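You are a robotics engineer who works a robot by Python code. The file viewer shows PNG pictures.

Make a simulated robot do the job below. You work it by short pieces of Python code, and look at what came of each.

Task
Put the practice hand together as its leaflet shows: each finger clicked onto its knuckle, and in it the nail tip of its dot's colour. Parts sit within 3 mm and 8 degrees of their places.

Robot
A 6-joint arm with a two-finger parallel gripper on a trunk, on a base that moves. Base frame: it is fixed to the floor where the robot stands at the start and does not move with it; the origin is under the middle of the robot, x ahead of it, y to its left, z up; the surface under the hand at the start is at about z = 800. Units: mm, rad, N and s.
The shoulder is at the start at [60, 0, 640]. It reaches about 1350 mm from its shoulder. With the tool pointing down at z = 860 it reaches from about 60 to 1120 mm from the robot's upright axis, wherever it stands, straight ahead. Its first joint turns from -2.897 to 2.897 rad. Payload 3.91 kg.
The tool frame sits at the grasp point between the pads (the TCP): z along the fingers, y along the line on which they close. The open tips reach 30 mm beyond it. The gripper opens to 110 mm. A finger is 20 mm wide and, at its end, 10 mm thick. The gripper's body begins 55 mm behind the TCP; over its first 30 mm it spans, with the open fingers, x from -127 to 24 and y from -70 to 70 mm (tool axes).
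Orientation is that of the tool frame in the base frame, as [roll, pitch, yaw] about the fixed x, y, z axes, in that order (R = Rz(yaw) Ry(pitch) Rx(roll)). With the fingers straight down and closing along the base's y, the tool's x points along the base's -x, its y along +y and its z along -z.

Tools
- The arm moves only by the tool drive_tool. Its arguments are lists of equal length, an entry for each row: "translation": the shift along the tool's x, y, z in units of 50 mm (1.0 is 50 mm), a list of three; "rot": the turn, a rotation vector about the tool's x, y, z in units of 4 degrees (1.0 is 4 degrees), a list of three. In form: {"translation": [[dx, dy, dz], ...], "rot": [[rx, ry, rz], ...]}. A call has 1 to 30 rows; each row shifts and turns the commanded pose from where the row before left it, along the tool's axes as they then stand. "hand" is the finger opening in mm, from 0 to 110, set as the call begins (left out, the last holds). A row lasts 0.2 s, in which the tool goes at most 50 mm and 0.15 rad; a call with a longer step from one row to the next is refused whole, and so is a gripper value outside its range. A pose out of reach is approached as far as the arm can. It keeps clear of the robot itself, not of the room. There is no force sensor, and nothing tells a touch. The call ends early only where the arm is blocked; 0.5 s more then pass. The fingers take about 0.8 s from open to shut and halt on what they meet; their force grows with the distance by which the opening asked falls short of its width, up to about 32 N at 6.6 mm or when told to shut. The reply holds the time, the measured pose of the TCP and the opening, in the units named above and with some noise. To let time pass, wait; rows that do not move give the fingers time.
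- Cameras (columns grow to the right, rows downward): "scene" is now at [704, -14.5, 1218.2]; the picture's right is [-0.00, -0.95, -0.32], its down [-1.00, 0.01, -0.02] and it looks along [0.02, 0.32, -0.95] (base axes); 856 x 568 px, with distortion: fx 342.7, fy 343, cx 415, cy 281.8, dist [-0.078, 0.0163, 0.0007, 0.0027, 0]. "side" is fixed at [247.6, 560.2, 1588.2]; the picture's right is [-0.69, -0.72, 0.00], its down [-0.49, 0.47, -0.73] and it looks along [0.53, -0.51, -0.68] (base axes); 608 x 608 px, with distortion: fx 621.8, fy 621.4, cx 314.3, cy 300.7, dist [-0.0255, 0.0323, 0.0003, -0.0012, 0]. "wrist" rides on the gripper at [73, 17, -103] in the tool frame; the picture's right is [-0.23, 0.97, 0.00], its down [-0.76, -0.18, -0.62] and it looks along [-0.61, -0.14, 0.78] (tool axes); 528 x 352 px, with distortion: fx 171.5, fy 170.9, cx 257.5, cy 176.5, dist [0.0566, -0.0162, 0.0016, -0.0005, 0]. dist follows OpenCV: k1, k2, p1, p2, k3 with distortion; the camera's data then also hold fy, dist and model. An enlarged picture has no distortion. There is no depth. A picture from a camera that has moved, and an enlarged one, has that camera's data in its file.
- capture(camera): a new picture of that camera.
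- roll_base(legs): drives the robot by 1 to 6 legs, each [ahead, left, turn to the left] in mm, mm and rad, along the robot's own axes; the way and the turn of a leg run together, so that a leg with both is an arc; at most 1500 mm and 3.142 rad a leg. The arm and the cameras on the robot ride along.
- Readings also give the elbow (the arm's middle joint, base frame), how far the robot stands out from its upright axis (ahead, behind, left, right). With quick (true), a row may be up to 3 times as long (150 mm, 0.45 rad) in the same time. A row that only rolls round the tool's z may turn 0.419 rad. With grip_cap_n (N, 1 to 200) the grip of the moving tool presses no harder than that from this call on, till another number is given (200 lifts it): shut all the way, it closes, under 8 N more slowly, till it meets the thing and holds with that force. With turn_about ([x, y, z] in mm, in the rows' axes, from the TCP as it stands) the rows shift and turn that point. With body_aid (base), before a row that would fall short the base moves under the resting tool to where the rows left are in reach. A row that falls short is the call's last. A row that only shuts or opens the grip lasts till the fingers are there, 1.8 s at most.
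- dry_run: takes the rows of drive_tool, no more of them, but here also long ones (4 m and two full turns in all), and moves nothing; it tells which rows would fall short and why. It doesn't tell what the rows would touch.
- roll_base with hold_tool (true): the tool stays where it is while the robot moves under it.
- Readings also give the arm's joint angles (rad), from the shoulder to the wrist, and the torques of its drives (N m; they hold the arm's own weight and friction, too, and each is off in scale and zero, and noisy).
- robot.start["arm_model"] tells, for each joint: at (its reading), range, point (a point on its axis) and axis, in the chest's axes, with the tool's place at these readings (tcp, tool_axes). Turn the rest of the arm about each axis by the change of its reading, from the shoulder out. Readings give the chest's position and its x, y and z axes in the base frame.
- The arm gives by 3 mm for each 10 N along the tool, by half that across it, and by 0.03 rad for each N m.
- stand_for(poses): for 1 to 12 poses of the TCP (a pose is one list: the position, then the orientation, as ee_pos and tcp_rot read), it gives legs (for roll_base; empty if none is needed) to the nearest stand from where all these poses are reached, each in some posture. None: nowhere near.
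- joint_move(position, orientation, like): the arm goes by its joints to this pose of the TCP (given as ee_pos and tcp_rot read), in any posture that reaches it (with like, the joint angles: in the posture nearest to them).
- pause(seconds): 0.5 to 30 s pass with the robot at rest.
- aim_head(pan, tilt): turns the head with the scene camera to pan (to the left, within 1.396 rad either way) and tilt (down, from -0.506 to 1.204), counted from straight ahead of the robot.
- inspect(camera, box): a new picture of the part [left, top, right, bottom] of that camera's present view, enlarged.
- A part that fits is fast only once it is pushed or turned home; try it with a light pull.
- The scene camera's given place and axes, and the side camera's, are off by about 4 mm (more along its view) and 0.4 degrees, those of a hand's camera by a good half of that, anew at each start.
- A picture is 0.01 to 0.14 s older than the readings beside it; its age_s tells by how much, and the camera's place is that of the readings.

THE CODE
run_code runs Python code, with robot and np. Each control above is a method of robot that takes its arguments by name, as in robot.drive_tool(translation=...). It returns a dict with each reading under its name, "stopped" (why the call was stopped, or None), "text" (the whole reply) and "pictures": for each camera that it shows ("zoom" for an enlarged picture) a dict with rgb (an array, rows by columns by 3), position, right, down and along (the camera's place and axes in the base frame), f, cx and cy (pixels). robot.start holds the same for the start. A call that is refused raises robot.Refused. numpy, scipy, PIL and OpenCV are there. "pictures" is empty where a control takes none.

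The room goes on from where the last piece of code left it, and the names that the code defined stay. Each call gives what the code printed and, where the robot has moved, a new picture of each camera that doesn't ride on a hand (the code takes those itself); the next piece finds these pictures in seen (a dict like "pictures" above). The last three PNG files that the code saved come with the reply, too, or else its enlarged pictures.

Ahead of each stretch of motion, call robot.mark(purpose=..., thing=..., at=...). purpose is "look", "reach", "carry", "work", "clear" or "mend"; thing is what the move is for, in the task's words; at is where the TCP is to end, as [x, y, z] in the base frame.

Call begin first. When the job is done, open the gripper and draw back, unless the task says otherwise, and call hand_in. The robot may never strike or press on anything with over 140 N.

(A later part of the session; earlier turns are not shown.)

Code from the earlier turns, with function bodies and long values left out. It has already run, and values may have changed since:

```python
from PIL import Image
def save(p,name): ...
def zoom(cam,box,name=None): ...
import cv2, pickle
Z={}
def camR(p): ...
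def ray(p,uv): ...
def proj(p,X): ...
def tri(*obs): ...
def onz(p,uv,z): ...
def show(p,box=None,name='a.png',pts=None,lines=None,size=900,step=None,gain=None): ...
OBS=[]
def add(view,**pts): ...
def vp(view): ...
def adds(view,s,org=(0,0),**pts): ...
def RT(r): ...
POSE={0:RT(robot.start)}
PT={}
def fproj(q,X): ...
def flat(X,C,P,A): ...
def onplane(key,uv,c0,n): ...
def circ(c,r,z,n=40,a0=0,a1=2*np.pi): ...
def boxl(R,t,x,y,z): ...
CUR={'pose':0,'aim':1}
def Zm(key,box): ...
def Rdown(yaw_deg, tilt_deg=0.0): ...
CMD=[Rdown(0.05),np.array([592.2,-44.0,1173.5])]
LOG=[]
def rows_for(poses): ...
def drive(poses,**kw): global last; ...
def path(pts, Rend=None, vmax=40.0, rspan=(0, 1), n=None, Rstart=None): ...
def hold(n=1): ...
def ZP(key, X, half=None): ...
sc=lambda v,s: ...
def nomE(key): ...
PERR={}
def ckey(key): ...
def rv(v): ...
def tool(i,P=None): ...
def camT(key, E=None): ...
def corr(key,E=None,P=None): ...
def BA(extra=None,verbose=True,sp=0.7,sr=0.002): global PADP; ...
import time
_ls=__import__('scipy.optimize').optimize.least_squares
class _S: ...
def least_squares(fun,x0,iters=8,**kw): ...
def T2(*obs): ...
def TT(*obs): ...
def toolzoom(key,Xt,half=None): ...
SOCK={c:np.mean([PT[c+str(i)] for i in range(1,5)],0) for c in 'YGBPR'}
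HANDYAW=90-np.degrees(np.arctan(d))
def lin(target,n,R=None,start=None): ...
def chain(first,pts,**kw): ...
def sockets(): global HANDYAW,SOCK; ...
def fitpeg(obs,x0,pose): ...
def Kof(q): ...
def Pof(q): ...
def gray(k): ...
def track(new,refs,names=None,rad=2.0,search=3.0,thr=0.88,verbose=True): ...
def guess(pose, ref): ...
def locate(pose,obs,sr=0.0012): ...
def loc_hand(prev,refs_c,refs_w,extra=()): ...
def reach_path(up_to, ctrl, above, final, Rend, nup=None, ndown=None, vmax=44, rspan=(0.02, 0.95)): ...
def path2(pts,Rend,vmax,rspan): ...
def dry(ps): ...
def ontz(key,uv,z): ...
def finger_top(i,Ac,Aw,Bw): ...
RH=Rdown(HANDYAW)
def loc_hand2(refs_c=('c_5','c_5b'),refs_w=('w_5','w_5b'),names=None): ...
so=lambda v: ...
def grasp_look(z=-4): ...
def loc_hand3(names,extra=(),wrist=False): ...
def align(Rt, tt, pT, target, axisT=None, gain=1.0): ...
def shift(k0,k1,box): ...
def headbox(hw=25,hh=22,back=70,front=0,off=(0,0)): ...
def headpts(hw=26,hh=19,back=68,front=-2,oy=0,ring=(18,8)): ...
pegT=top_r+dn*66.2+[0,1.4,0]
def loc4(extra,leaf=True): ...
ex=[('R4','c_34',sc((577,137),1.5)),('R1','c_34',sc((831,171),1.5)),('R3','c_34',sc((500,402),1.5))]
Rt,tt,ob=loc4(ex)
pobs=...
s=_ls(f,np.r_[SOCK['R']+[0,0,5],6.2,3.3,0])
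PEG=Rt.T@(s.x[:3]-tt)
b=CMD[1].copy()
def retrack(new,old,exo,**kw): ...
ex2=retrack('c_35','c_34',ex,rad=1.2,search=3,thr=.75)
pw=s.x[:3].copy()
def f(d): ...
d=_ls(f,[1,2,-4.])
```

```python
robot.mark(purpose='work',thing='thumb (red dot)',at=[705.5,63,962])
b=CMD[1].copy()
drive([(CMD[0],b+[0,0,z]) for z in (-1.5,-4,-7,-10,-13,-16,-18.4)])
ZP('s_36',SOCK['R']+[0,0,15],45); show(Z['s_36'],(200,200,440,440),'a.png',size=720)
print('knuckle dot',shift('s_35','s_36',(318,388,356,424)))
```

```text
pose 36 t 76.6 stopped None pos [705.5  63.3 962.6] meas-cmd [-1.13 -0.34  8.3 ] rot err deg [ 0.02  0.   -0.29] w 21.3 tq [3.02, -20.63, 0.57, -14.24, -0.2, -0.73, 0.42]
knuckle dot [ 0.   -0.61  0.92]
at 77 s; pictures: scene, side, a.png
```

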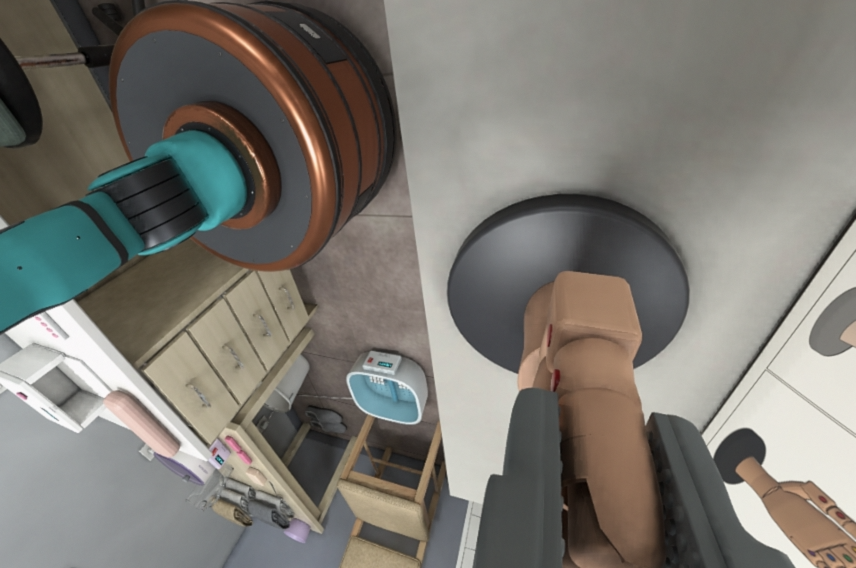

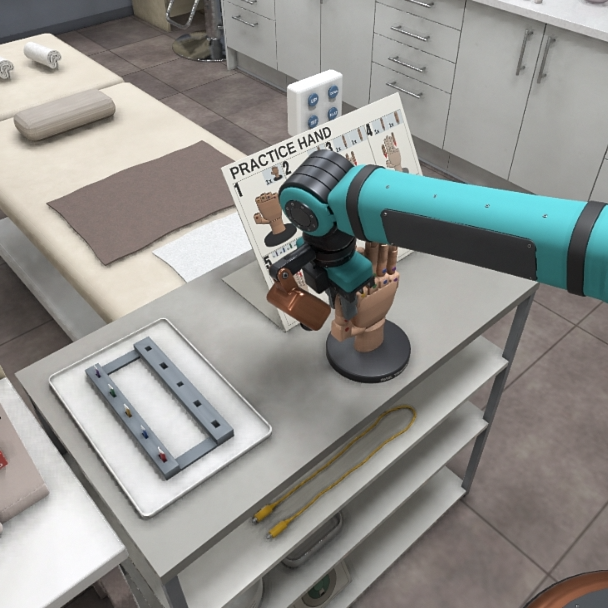

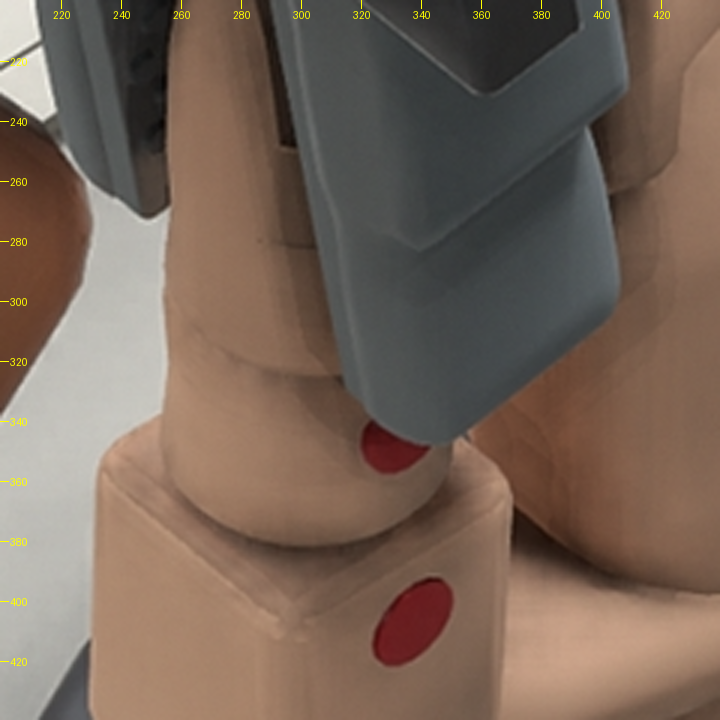

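```python
b=CMD[1].copy(); up_=7.0
drive([(CMD[0],b+[0,0,z*up_]) for z in (.5,.85,1)])
ZP('s_37',SOCK['R']+[0,0,15],45); show(Z['s_37'],(200,200,440,440),'b.png',size=720)
print('finger dot',shift('s_36','s_37',(300,346,345,375)),'knuckle dot',shift('s_36','s_37',(318,388,356,424)))
```

```text
pose 37 t 77.4 stopped None pos [705.5  63.3 962.6] meas-cmd [-1.13 -0.34  1.3 ] rot err deg [ 0.03  0.12 -0.31] w 21.3 tq [2.15, -28.7, 0.59, -23.05, -0.69, -0.9, 0.53]
finger dot [-0.12 -0.07  1.  ] knuckle dot [-0.07 -0.1   1.  ]
at 77 s; pictures: scene, side, b.png
```

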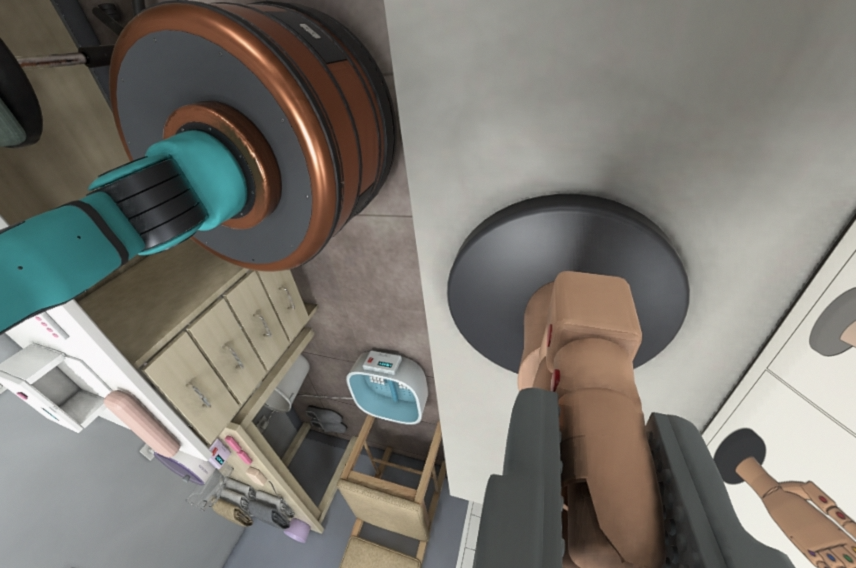

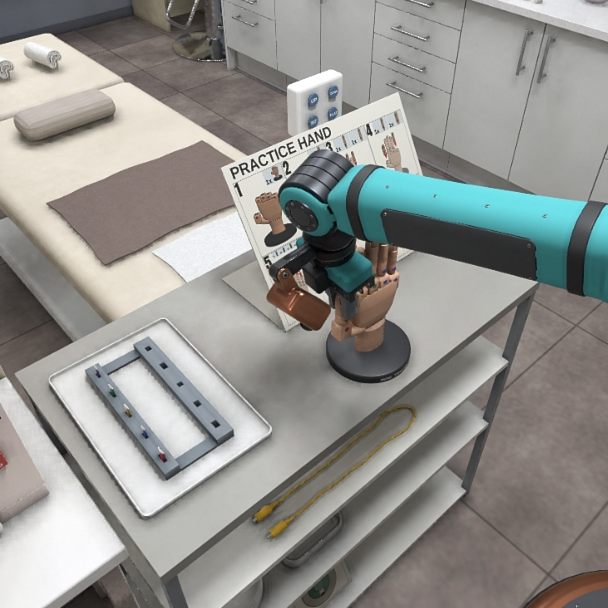

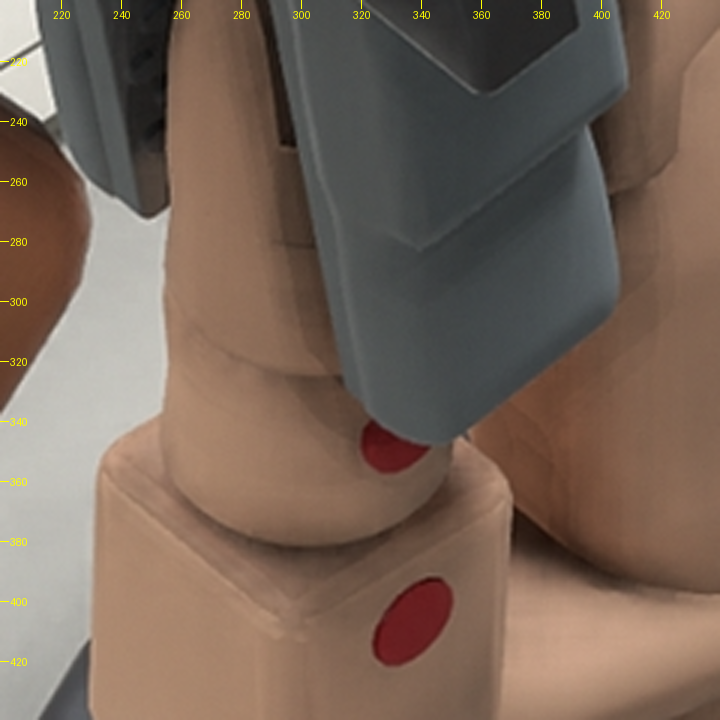

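```python
Lp=np.array([PT['L%d'%i] for i in range(1,10)]); c0=Lp.mean(0); nL=np.linalg.svd(Lp-c0)[2][2]
eu=PT['L7']-PT['L1']; eu-=nL*(eu@nL); eu/=np.linalg.norm(eu); ev=np.cross(nL,eu); ev*=np.sign(ev[2])
def rect(key,u0,u1,v0,v1,s):
    U,V=np.meshgrid(np.arange(u0,u1,1/s),np.arange(v1,v0,-1/s)); X=PT['L1']+U[...,None]*eu+V[...,None]*ev
    uv=proj(corr(key),X.reshape(-1,3)).reshape(*U.shape,2).astype(np.float32)
    return {'rgb':cv2.remap(Z[key]['rgb'],uv[...,0],uv[...,1],cv2.INTER_CUBIC)}
show(rect('c_l2',145,205,65,125,10),None,'a.png',size=1200,step=50)
show(rect('c_l',25,100,55,132,8),None,'b.png',size=1200,step=50)
show(rect('s_l2',290,380,45,95,10),None,'c.png',size=1350,step=50)
```

```text
at 77 s; pictures: a.png, b.png, c.png
```

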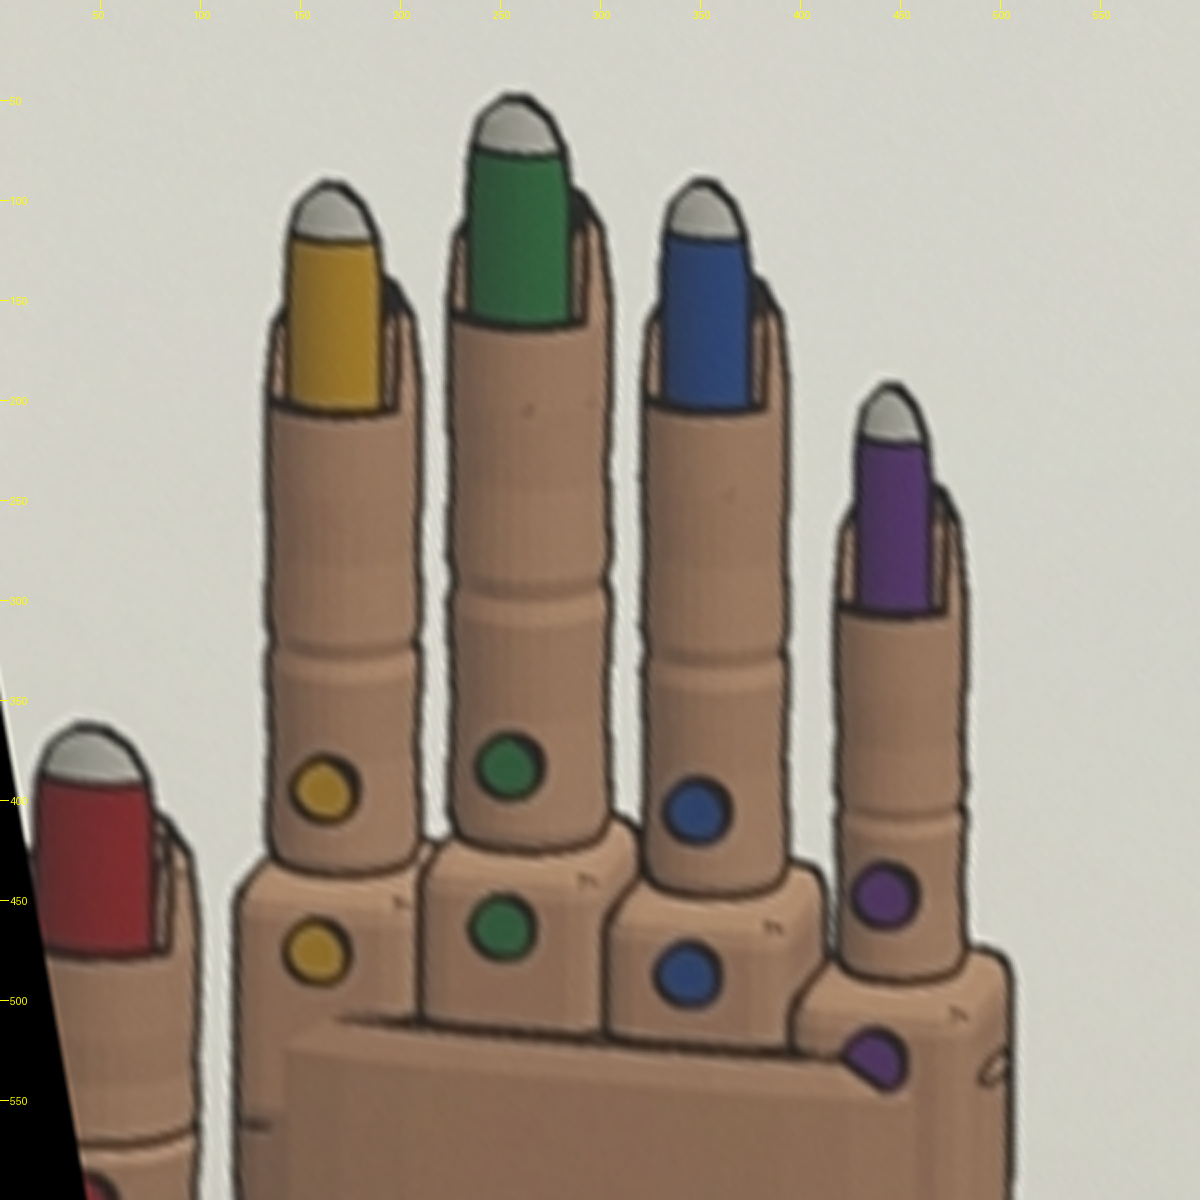

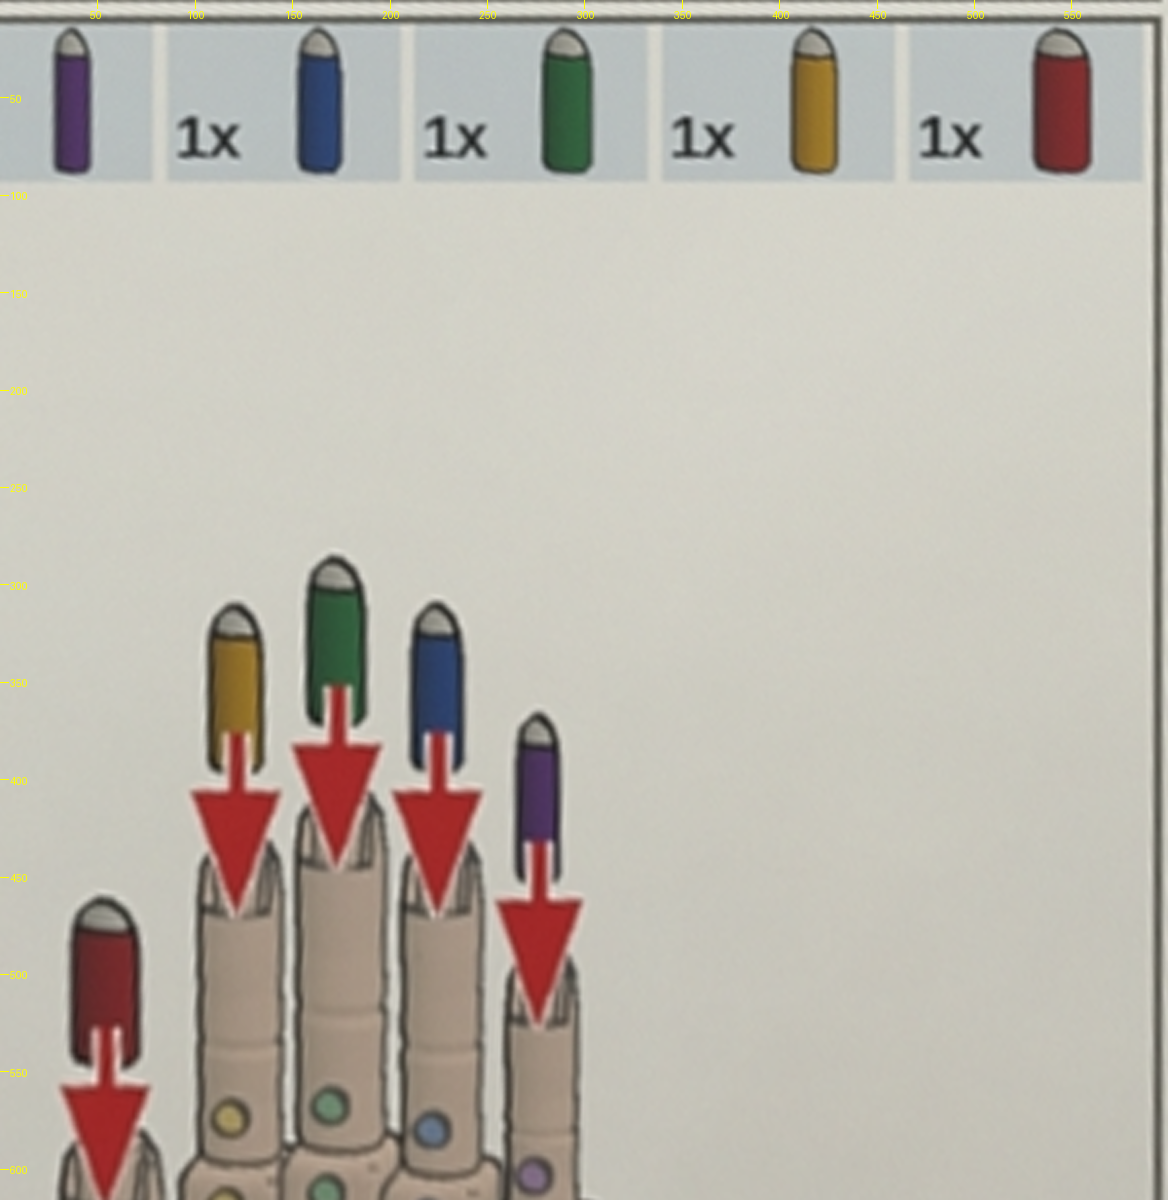

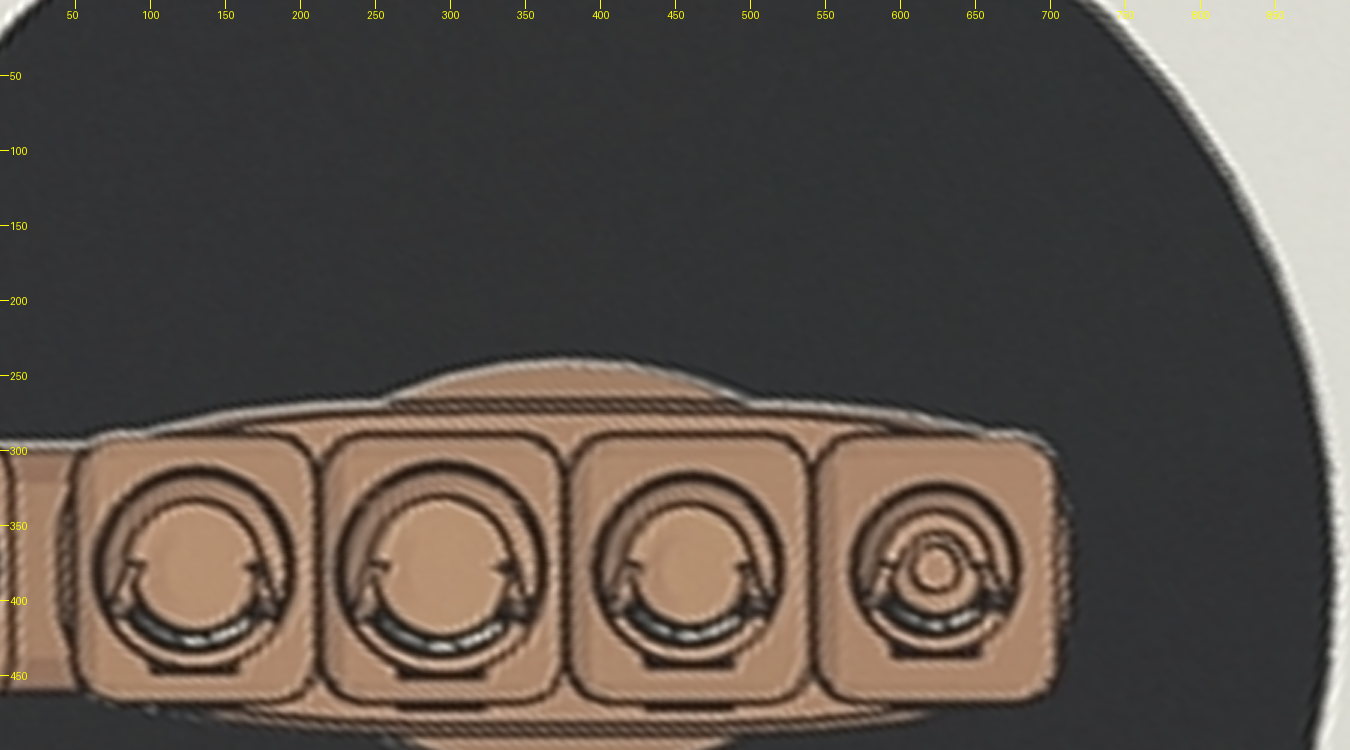

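```python
PERR.pop(11,None);PERR.pop(32,None)
t_=time.time(); BA(flat,sp=1.0); print(time.time()-t_); sockets()
for k in sorted(PT):
    if k[:2] in('Sp','Sr') or k[0]=='K': print(k,PT[k])
c={l[0]:l for l in LOG}
for i in (2,3,11,32): print(i,tool(i)[1]-c[i][2])
I=Image.new('RGB',(1712,1136))
for j,k in enumerate(['c_18a','c_18b','c_18c','c_25a']): I.paste(show(Z[k],None,None,size=856),((j%2)*856,(j//2)*568))
I.save('a.png')
```

```text
c_1 0.49 c_11a 0.46 c_11b 0.72 c_2 0.68 c_2a 0.51 c_2b 0.36 c_3 0.27 c_32a 0.42 c_32b 0.70 c_3a 0.62 c_5 0.93 c_5b 0.78 c_5c 0.23 c_h 1.53 c_h1 0.75 c_l 0.27 c_l2 0.23 c_r1 0.58 s_2a 0.43 s_f2 0.86 s_h 0.79 s_l 0.25 s_l2 0.37 s_n2 0.81 s_r 0.56 s_t 0.46 w_11a 0.46 w_2a 0.91 w_2g 0.45 w_3 0.26 w_32a 0.24 w_3a 0.61 w_5 1.57 w_5b 1.16 w_h 0.43 w_r2 0.62
[('c_h', 'G3', [-2.1, 0.4]), ('c_h', 'B3', [-2.4, -0.7]), ('c_h', 'P1', [2.7, 1.2]), ('c_h', 'P4', [2.6, -0.6]), ('w_5', 'B2', [-2.4, -0.6]), ('w_5b', 'P1', [-0.4, 2.2])]
pads [ 9.53  0.93 30.02] [[-0.0, 0.3], [0.1, -0.7], [0.1, 0.5], [0.3, 0.2], [0.1, -0.7], [-0.1, 0.6]]
c0 [-1.82 -5.67 -6.05] [-0.12  0.04 -0.15]
c1 [-6.44 -5.15 -4.12] [-0.13  0.06 -0.12]
s [-0.95 -0.63 -0.48] [ 0.35 -0.06  0.18]
w [-0.03  0.44 -1.91] [ 0.22 -0.    0.12]
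pose 0 [0.44 0.38 0.12] [ 0.07 -0.04 -0.04]
pose 1 [-0.33  0.54  0.09] [-0.01 -0.01 -0.03]
pose 2 [-1.1   0.04 -0.29] [-0.04  0.04  0.05]
pose 3 [ 0.49 -1.18  0.1 ] [-0.02 -0.    0.01]
pose 5 [ 0.76 -0.53  0.28] [ 0.03 -0.03 -0.02]
pose 11 [-0.35  0.42 -0.1 ] [-0.01 -0.01  0.02]
pose 32 [ 0.04  0.3  -0.24] [ 0.01  0.02 -0.04]
12.318054676055908
{'Y': array([702.18,  30.84, 965.81]), 'G': array([700.45,   8.01, 970.87]), 'B': array([698.68, -14.88, 966.96]), 'P': array([696.93, -37.64, 957.89]), 'R': array([704.45,  60.25, 911.73])} 85.61059157537913
K1 [719.1  271.03 821.32]
K1b [719.21 270.92 803.93]
K2 [720.77 300.07 821.1 ]
K3 [724.65 363.88 820.94]
K4 [725.87 386.94 820.97]
K5 [969.67 285.42 821.41]
K6 [967.67 256.17 821.62]
K7 [973.24 349.59 820.91]
K8 [974.8  372.64 820.98]
Sp1 [955.38 364.77 821.3 ]
Sp2 [955.12 359.42 821.51]
Sp3 [943.66 360.22 821.36]
Sp4 [944.14 365.09 820.99]
Sr1 [758.52 376.46 821.24]
Sr2 [758.03 370.48 820.79]
Sr3 [741.09 371.36 821.04]
Sr4 [741.43 377.33 821.39]
2 [0.2  0.34 1.61]
3 [-0.41  0.62  2.3 ]
11 [-0.54  0.53  1.75]
32 [-1.19  0.59  1.84]
at 77 s; pictures: a.png
```

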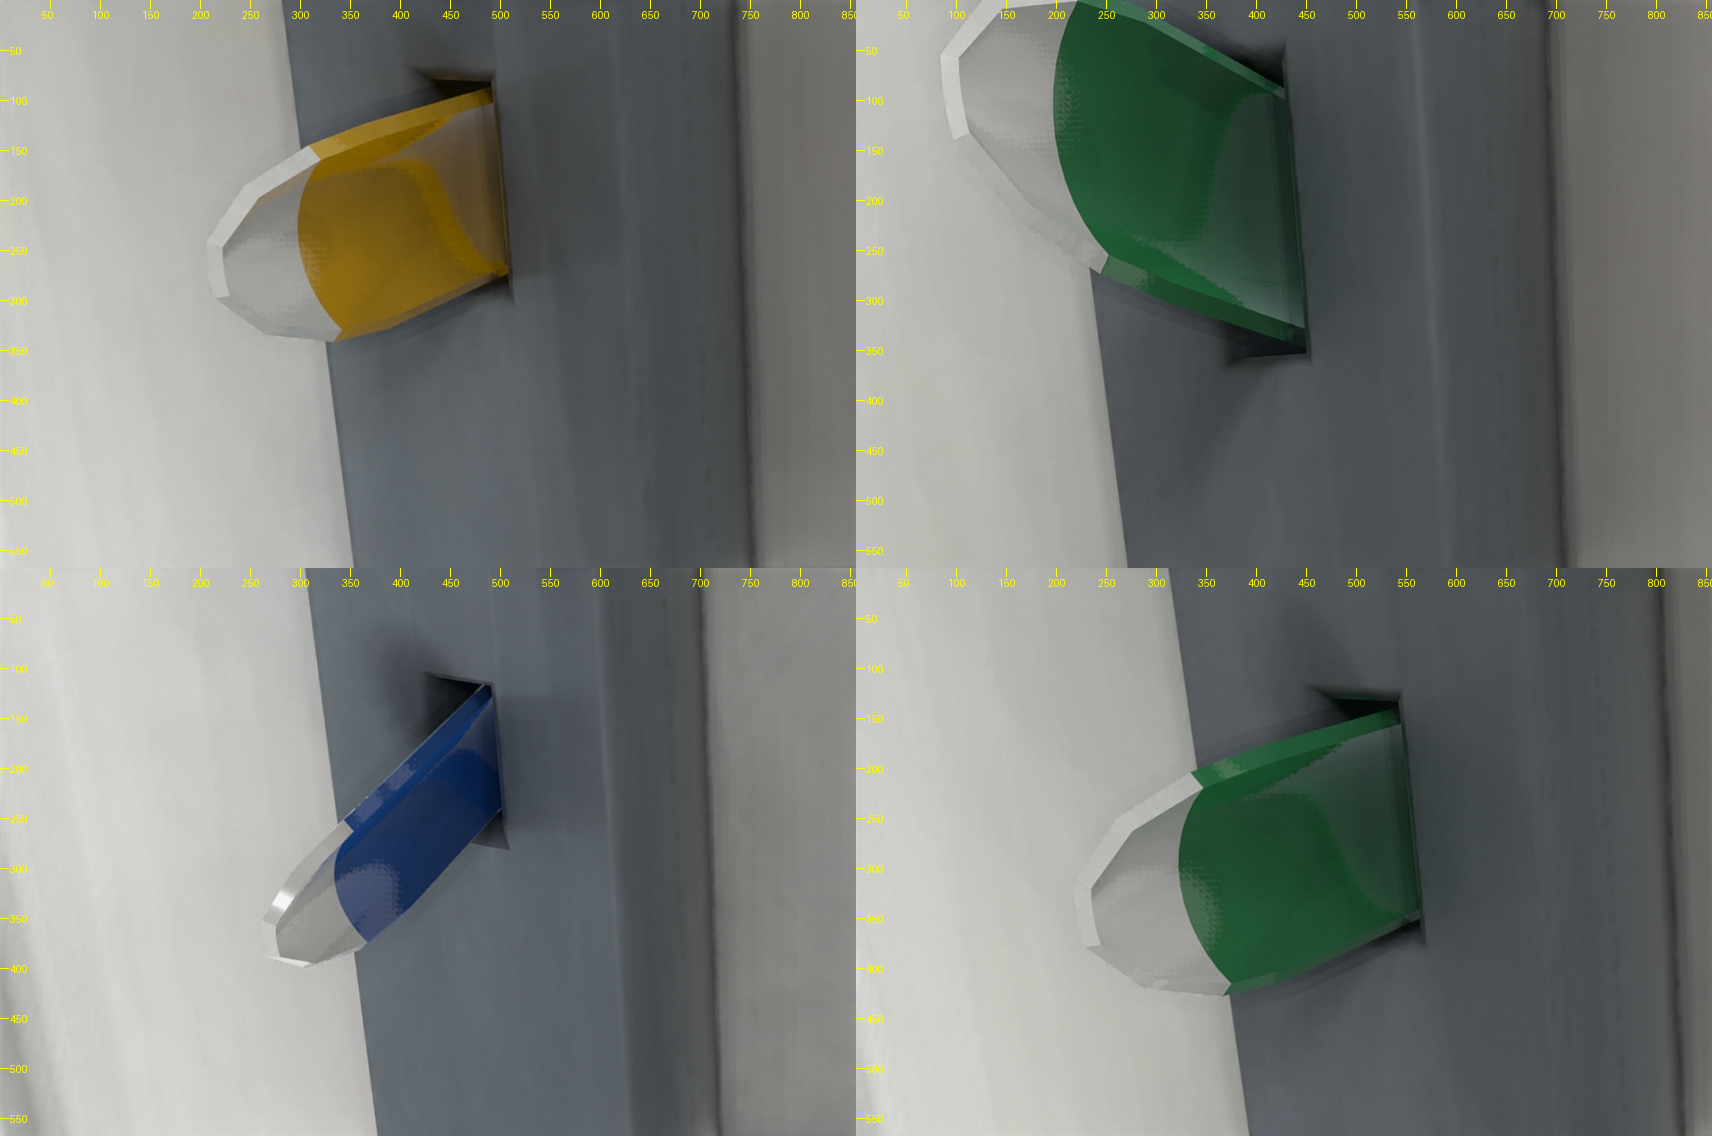

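```python
ur=(PT['K5']-PT['K2']+PT['K7']-PT['K3']+PT['K8']-PT['K4']); ur[2]=0; ur/=np.linalg.norm(ur); vr=np.array([-ur[1],ur[0],0]); RACKYAW=np.degrees(np.arctan2(ur[1],ur[0]))
Sp=np.mean([PT['Sp%d'%k] for k in range(1,5)],0); Sr=np.mean([PT['Sr%d'%k] for k in range(1,5)],0); print(Sp,Sr,RACKYAW,np.linalg.norm(Sp-Sr))
def rel(X,S): return np.array([(X-S)@ur,(X-S)@vr,X[2]])
for n,a,b in (('bi+',(309,599),(420,641)),('bi-',(322,708),(466,764)),('bo+',(298,587),(406,625)),('ti+',(222,700),(321,747)),('ti-',(225,732),(336,782)),('to+',(207,696),(305,741))):
    X,e=T2(('c_11a',sc(a,1.5)),('c_32a',sc(b,1.5))); print('p',n,rel(X,Sp),e)
for n,a,b in (('bi+',(286,318),(227,350)),('bi-',(292,507),(250,580)),('bo+',(276,305),(212,335)),('ti+',(203,430),(105,506)),('ti-',(203,480),(112,569)),('to+',(188,426),(86,499))):
    X,e=T2(('c_2a',sc(a,1.5)),('c_3a',sc(b,1.5))); print('r',n,rel(X,Sr),e)
```

```text
[949.57 362.38 821.29] [749.77 373.91 821.12] -3.315346633522005 200.13922585974265
p bi+ [  3.29  -0.87 838.59] [0.07, 0.07]
p bi- [ -3.68  -1.14 838.82] [0.0, 0.0]
p bo+ [  4.11  -0.39 838.72] [0.0, 0.0]
p ti+ [  0.57   0.82 845.49] [0.1, 0.1]
p ti- [ -1.43   0.84 845.5 ] [0.03, 0.03]
p to+ [  0.86   1.55 845.68] [0.03, 0.03]
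r bi+ [  5.97  -1.34 838.25] [0.01, 0.01]
r bi- [ -6.38  -1.35 838.25] [0.01, 0.01]
r bo+ [  6.9   -0.9  838.67] [0.02, 0.02]
r ti+ [  1.25   1.37 845.11] [0.06, 0.06]
r ti- [ -2.02   1.46 845.1 ] [0.0, 0.0]
r to+ [  1.32   2.38 844.98] [0.07, 0.07]
at 77 s; pictures: none, as the robot has not moved
```

```python
robot.mark(purpose='clear',thing='thumb (red dot)',at=[707,68,1005])
drive(hold(1),hand=36)
NAIL={k:Sr+ur*(s-0.3)+vr*0.1 for k,s in zip('rbygp',(0,50.03,100.07,150.1,200.14))}
for k in NAIL: NAIL[k][2]=845.4
OFFR=np.array([-0.4,0.55,1.85])
RR=Rdown(RACKYAW)
fin=NAIL['p']+[0,0,30-11.3]-OFFR
b=CMD[1].copy()
up=[(CMD[0],b+[0,z*.12,z]) for z in (9,24,44)]
keep=[CMD[0].copy(),CMD[1].copy()]; CMD[0],CMD[1]=up[-1]
mid=path2([b+[10,45,110],fin*[1,1,0]+[-10,-15,1030],fin+[0,0,35]],RR,44,(0.2,0.95)); CMD[0],CMD[1]=keep
ps=up+mid+[(RR,fin+[0,0,z]) for z in (18,7,1.5,0)]
print(np.array([p[1] for p in ps]).round(0)); dry(ps)
robot.mark(purpose='reach',thing='purple nail tip',at=fin.round().tolist())
drive(ps)
def nail_look(z=28):
    i=CUR['pose']
    toolzoom('c_%d'%i,[0,0,z]); toolzoom('w_%d'%i,[0,0,z])
    show(Z['c_%d'%i],None,'a.png',size=1284,pts=[proj(camT('c_%d'%i),[0,0,18.7])]); show(Z['w_%d'%i],(164,96,364,256),'b.png',size=1000,pts=[proj(camT('w_%d'%i),[0,0,18.7])])
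nail_look()
```

```text
pose 38 t 78.5 stopped None pos [706.4  62.8 962.9] meas-cmd [-0.23 -0.84  1.6 ] rot err deg [-0.08  0.13 -0.31] w 36.3 tq [-1.12, -30.57, 0.58, -20.56, -0.19, -0.11, 0.59]
[[ 707.   65.  970.]
 [ 707.   67.  985.]
 [ 707.   69. 1005.]
 [ 714.   83. 1020.]
 [ 727.  103. 1029.]
 [ 743.  124. 1034.]
 [ 762.  148. 1036.]
 [ 783.  172. 1035.]
 [ 804.  197. 1032.]
 [ 827.  223. 1026.]
 [ 849.  248. 1018.]
 [ 871.  273. 1007.]
 [ 891.  295.  994.]
 [ 910.  316.  979.]
 [ 926.  334.  961.]
 [ 938.  348.  940.]
 [ 946.  357.  919.]
 [ 950.  362.  897.]
 [ 950.  362.  880.]
 [ 950.  362.  869.]
 [ 950.  362.  864.]
 [ 950.  362.  862.]]
22 every row is in reach
pose 39 t 83.7 stopped None pos [949.2 360.1 863. ] meas-cmd [-0.48 -1.8   0.75] rot err deg [ 0.15  0.05 -0.1 ] w 36.3 tq [0.17, -59.04, 0.73, -20.59, 0.01, -0.26, 0.51]
at 84 s; pictures: scene, side, a.png, b.png
```

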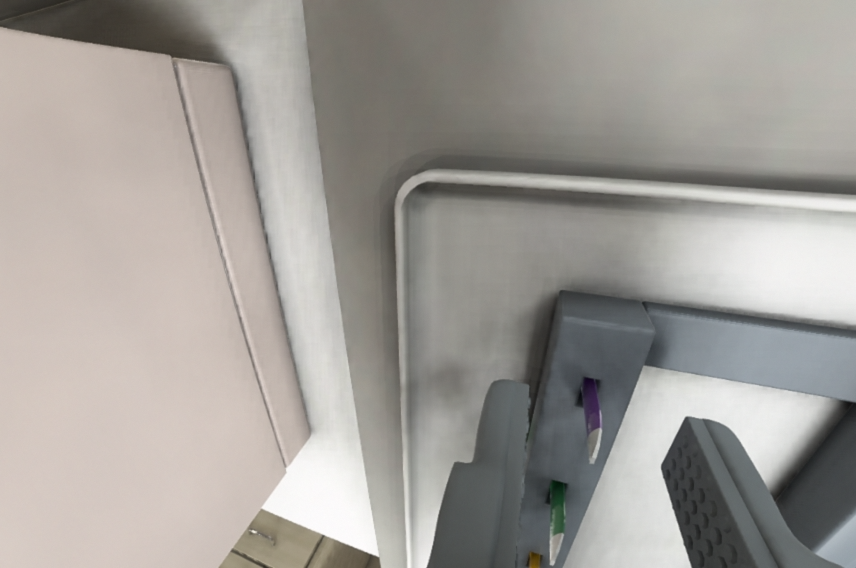

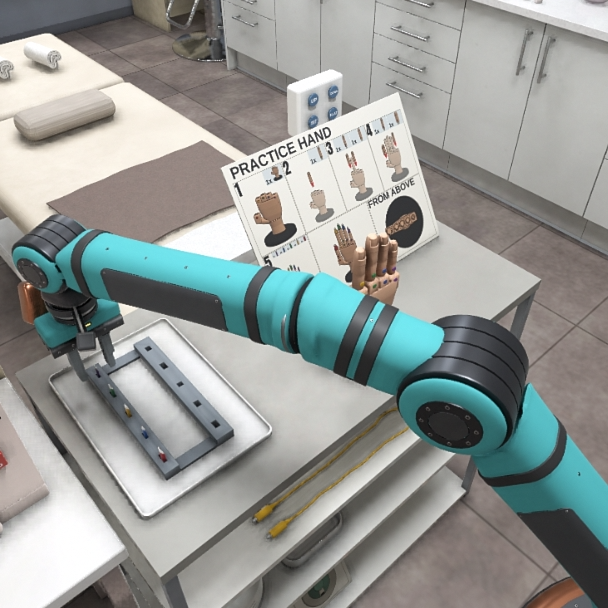

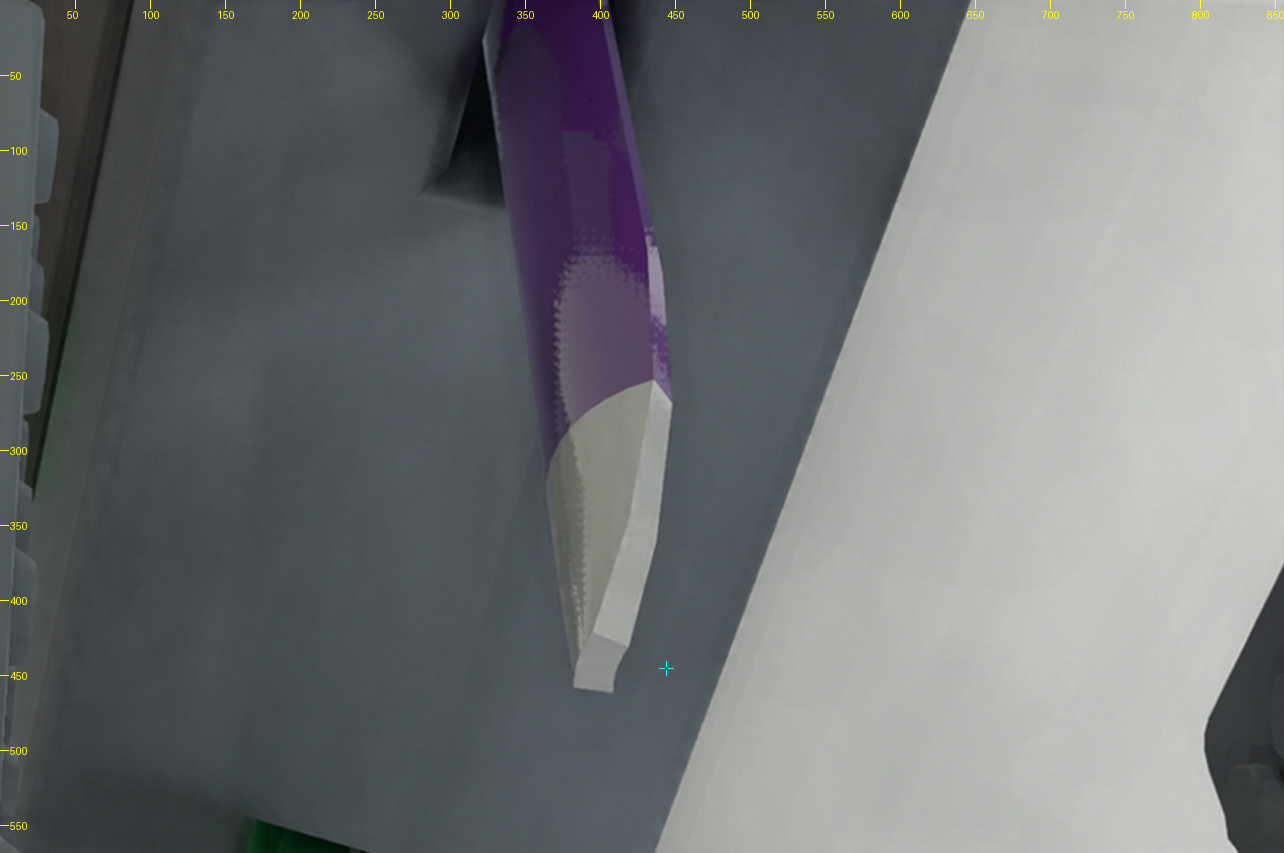

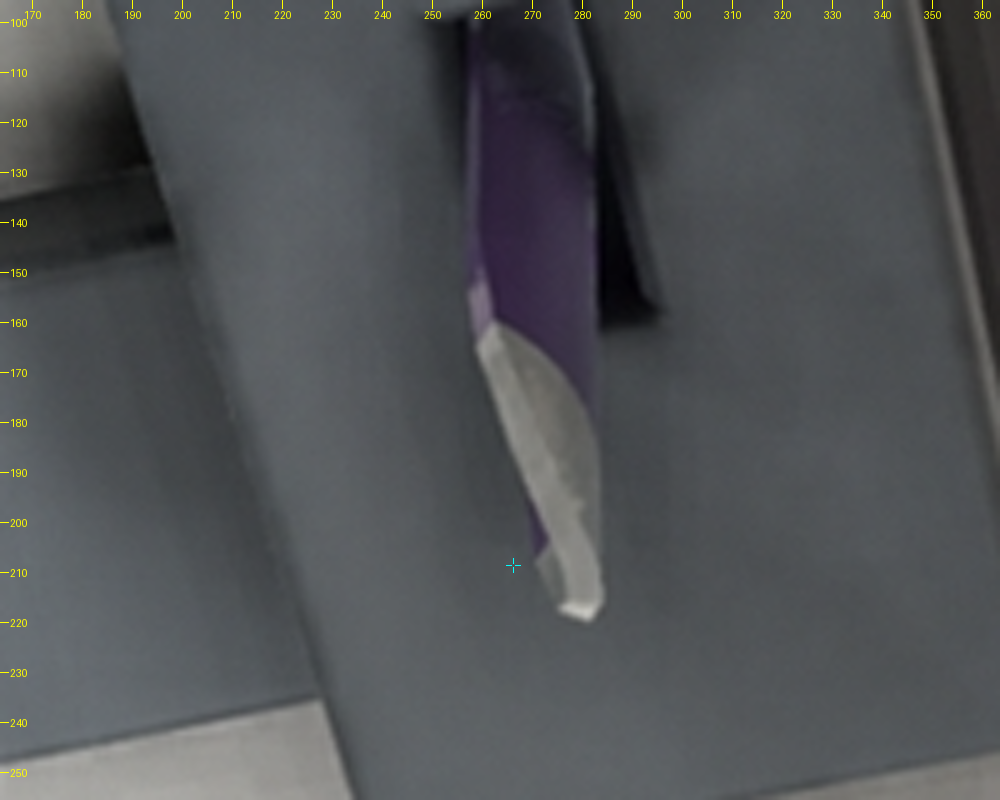

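```python
sw=lambda v:((v[0]+.5)/5-.5+164,(v[1]+.5)/5-.5+96)
print(TT(('c_39',sc((629,646),1.5)),('w_39',sw((563,602)))),TT(('c_39',sc((594,631),1.5)),('w_39',sw((603,603)))))
for z in (25.0,25.5):
    print(z,ontz('c_39',sc((653,380),1.5),z),ontz('w_39',sw((495,320)),z))
Zm('c_39a',[530,280,672,400]); ob=track('c_39a',['c_11a','c_11b','c_32a'],['K','S'],thr=.7)
show(Z['c_39a'],None,'a.png',size=1284,pts=proj(corr('c_39a'),[PT[k] for k in('K7','K8','Sp1','Sp2','Sp4')]))
```

```text
(array([-1.12,  1.22, 18.15]), [0.06, 0.06]) (array([-1.4 ,  2.25, 18.11]), [0.01, 0.01])
25.0 [-4.6   0.49 25.  ] [ 4.25  0.46 25.  ]
25.5 [-4.12  0.32 25.5 ] [ 3.99  0.39 25.5 ]
c_39a {'K7': 0.76, 'Sp1': 0.94, 'Sp2': 0.91}
at 84 s; pictures: a.png
```

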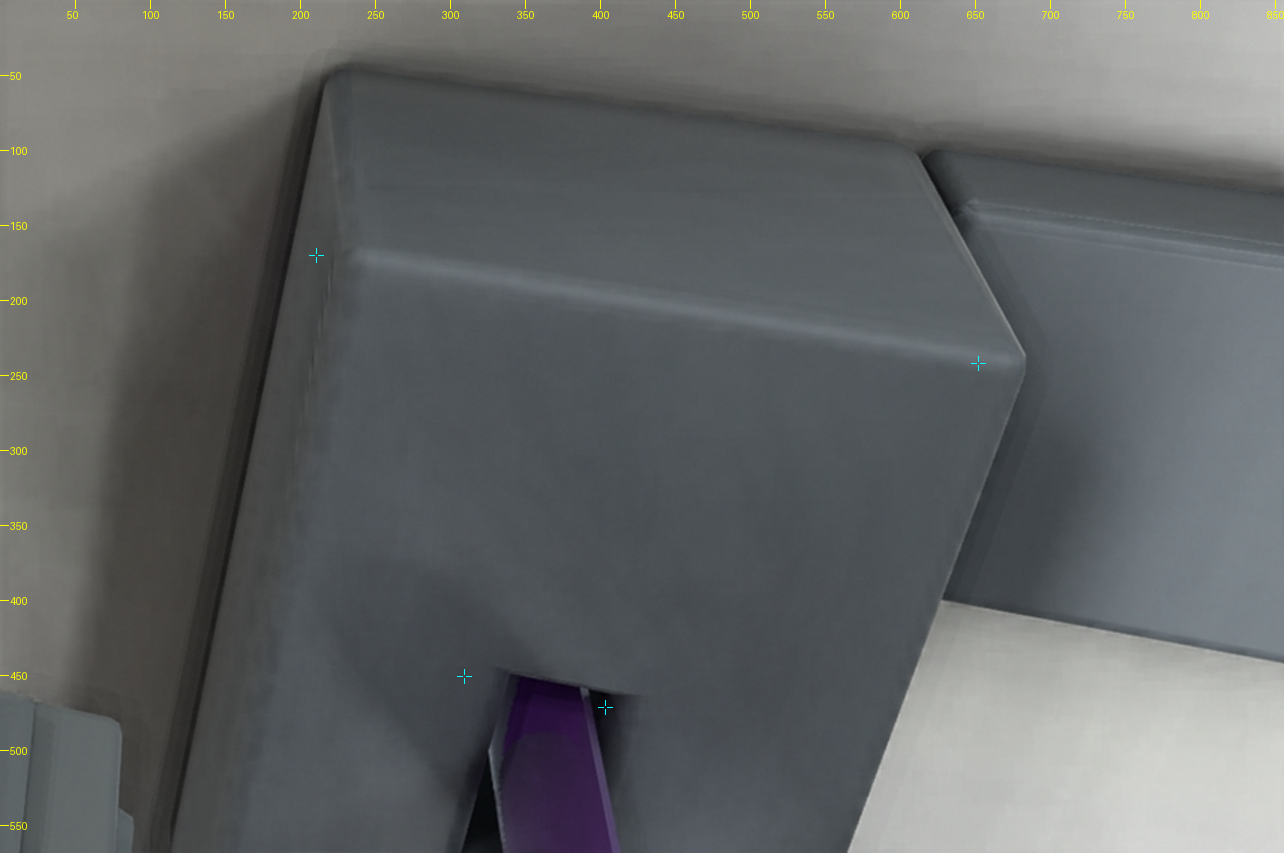

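```python
drive([(CMD[0],CMD[1]+vr*0.5+[0,0,.3])]*3,hand=0)
nail_look()
```

```text
pose 40 t 84.9 stopped None pos [949.4 360.8 864.7] meas-cmd [-0.31 -1.6   2.15] rot err deg [ 0.04  0.17 -0.1 ] w 1.6 tq [0.13, -59.34, 1.02, -21.06, -0.01, -0.2, 0.52]
at 85 s; pictures: scene, side, a.png, b.png
```

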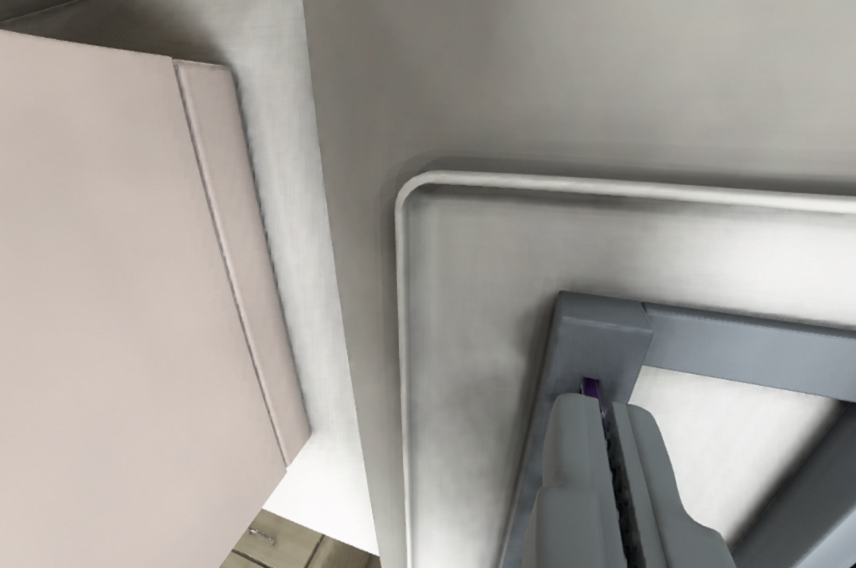

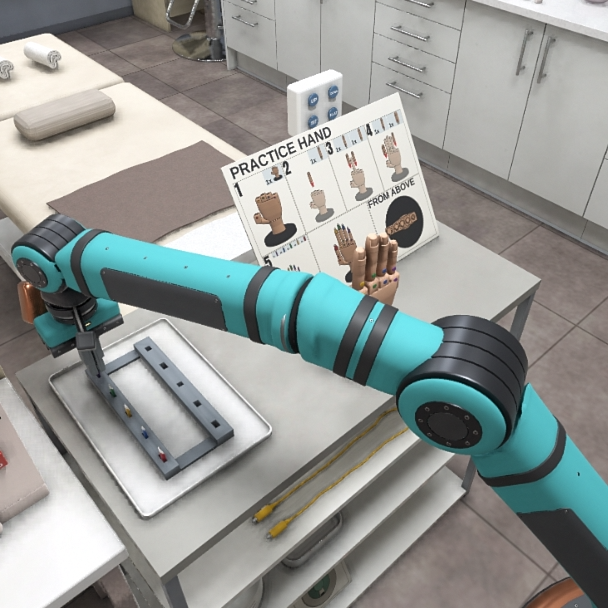

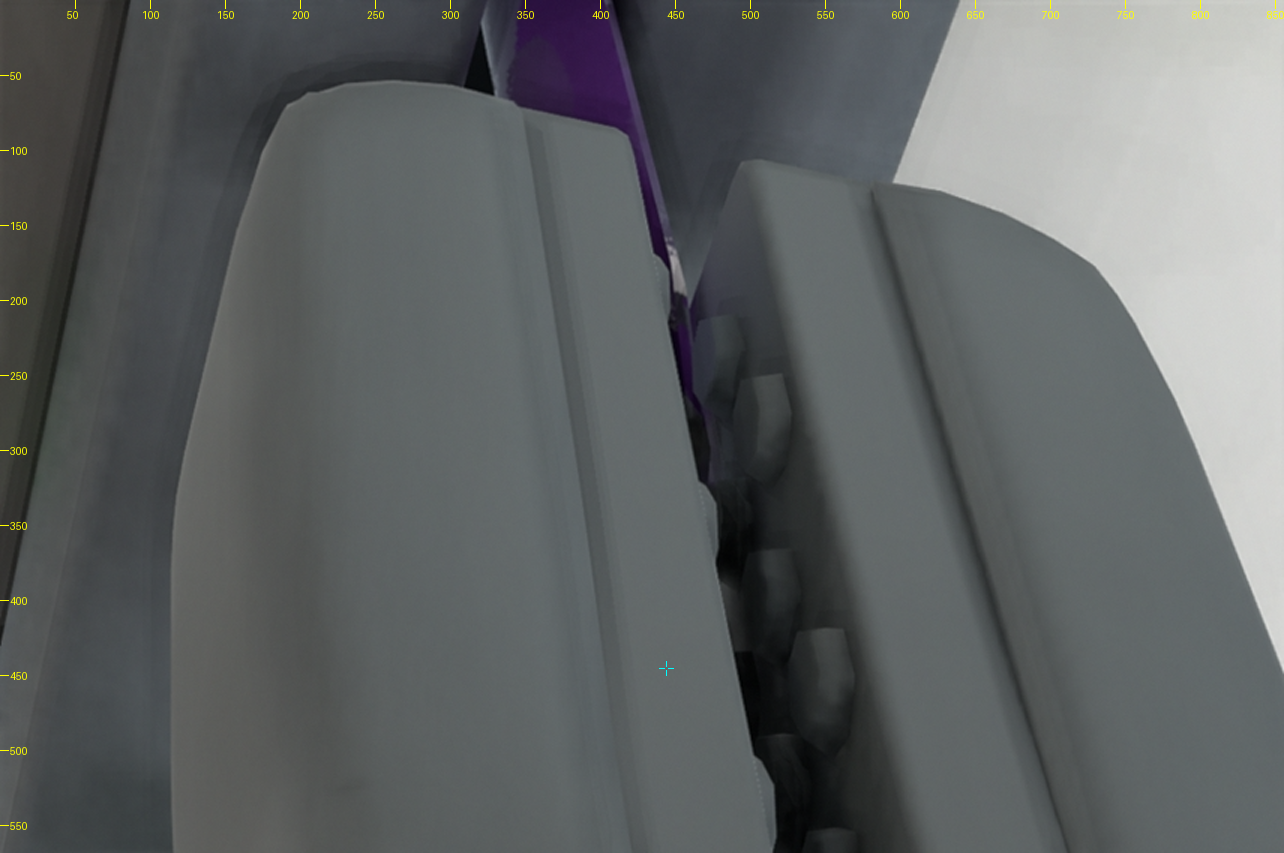

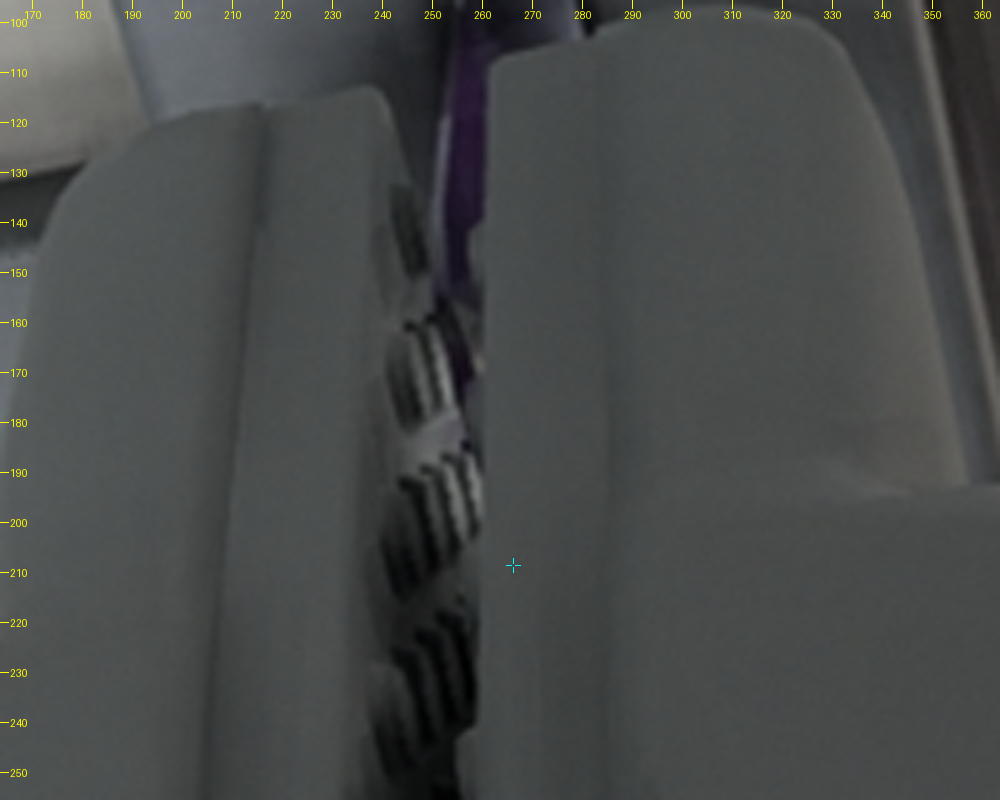

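```python
RH=Rdown(HANDYAW); front=RH[:,1].copy(); rowd=-RH[:,0]
FLEN={'G':79.8,'B':75.5,'Y':72.2,'P':60.6,'R':56.0}
OFFH=np.array([-0.7,0.7,1.9])
fin=SOCK['P']+[0,0,FLEN['P']+4.5+56.6]+front*4.2-OFFH; print(fin)
ps=reach_path(CMD[1][2]+26,[CMD[1]*[1,1,0]+[-10,-10,1090],fin*[1,1,0]+[0,10,1215]],fin+[0,-1,42],fin,RH,nup=3,ndown=4,vmax=46,rspan=(0.1,0.95))
print(np.array([p[1] for p in ps]).round(0)); dry(ps)
robot.mark(purpose='carry',thing='purple nail tip',at=(fin+[0,0,-26]).round().tolist())
drive(ps)
def nail_views(c):
    i=CUR['pose']
    toolzoom('c_%d'%i,[0,0,56]); toolzoom('w_%d'%i,[0,0,56]); ZP('s_%d'%i,SOCK[c]+[0,0,FLEN[c]+5],45)
    show(Z['c_%d'%i],None,'a.png',size=1284); show(Z['w_%d'%i],(164,76,364,276),'b.png',size=1000); show(Z['s_%d'%i],(200,200,420,420),'c.png',size=880)
i=CUR['pose']; PERR[i]=np.r_[CMD[1]+OFFH-POSE[i][1],0,0,0]
nail_views('P')
```

```text
[ 693.45  -38.02 1077.69]
[[ 950.  362.  868.]
 [ 950.  362.  877.]
 [ 950.  362.  889.]
 [ 947.  359.  916.]
 [ 940.  349.  946.]
 [ 930.  334.  975.]
 [ 917.  314. 1004.]
 [ 900.  289. 1031.]
 [ 882.  261. 1055.]
 [ 862.  230. 1078.]
 [ 840.  197. 1098.]
 [ 819.  163. 1115.]
 [ 797.  129. 1129.]
 [ 775.   95. 1140.]
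 [ 754.   62. 1148.]
 [ 734.   30. 1152.]
 [ 716.    0. 1151.]
 [ 700.  -25. 1142.]
 [ 693.  -39. 1120.]
 [ 693.  -39. 1105.]
 [ 693.  -38. 1093.]
 [ 693.  -38. 1083.]
 [ 693.  -38. 1078.]]
23 every row is in reach
pose 41 t 90.5 stopped None pos [ 693.2  -39.1 1080.7] meas-cmd [-0.25 -1.08  3.01] rot err deg [-0.12 -0.08 -0.32] w 1.6 tq [-0.7, -27.85, 0.92, -20.35, 0.17, -0.15, 0.51]
at 91 s; pictures: scene, side, a.png, b.png, c.png
```

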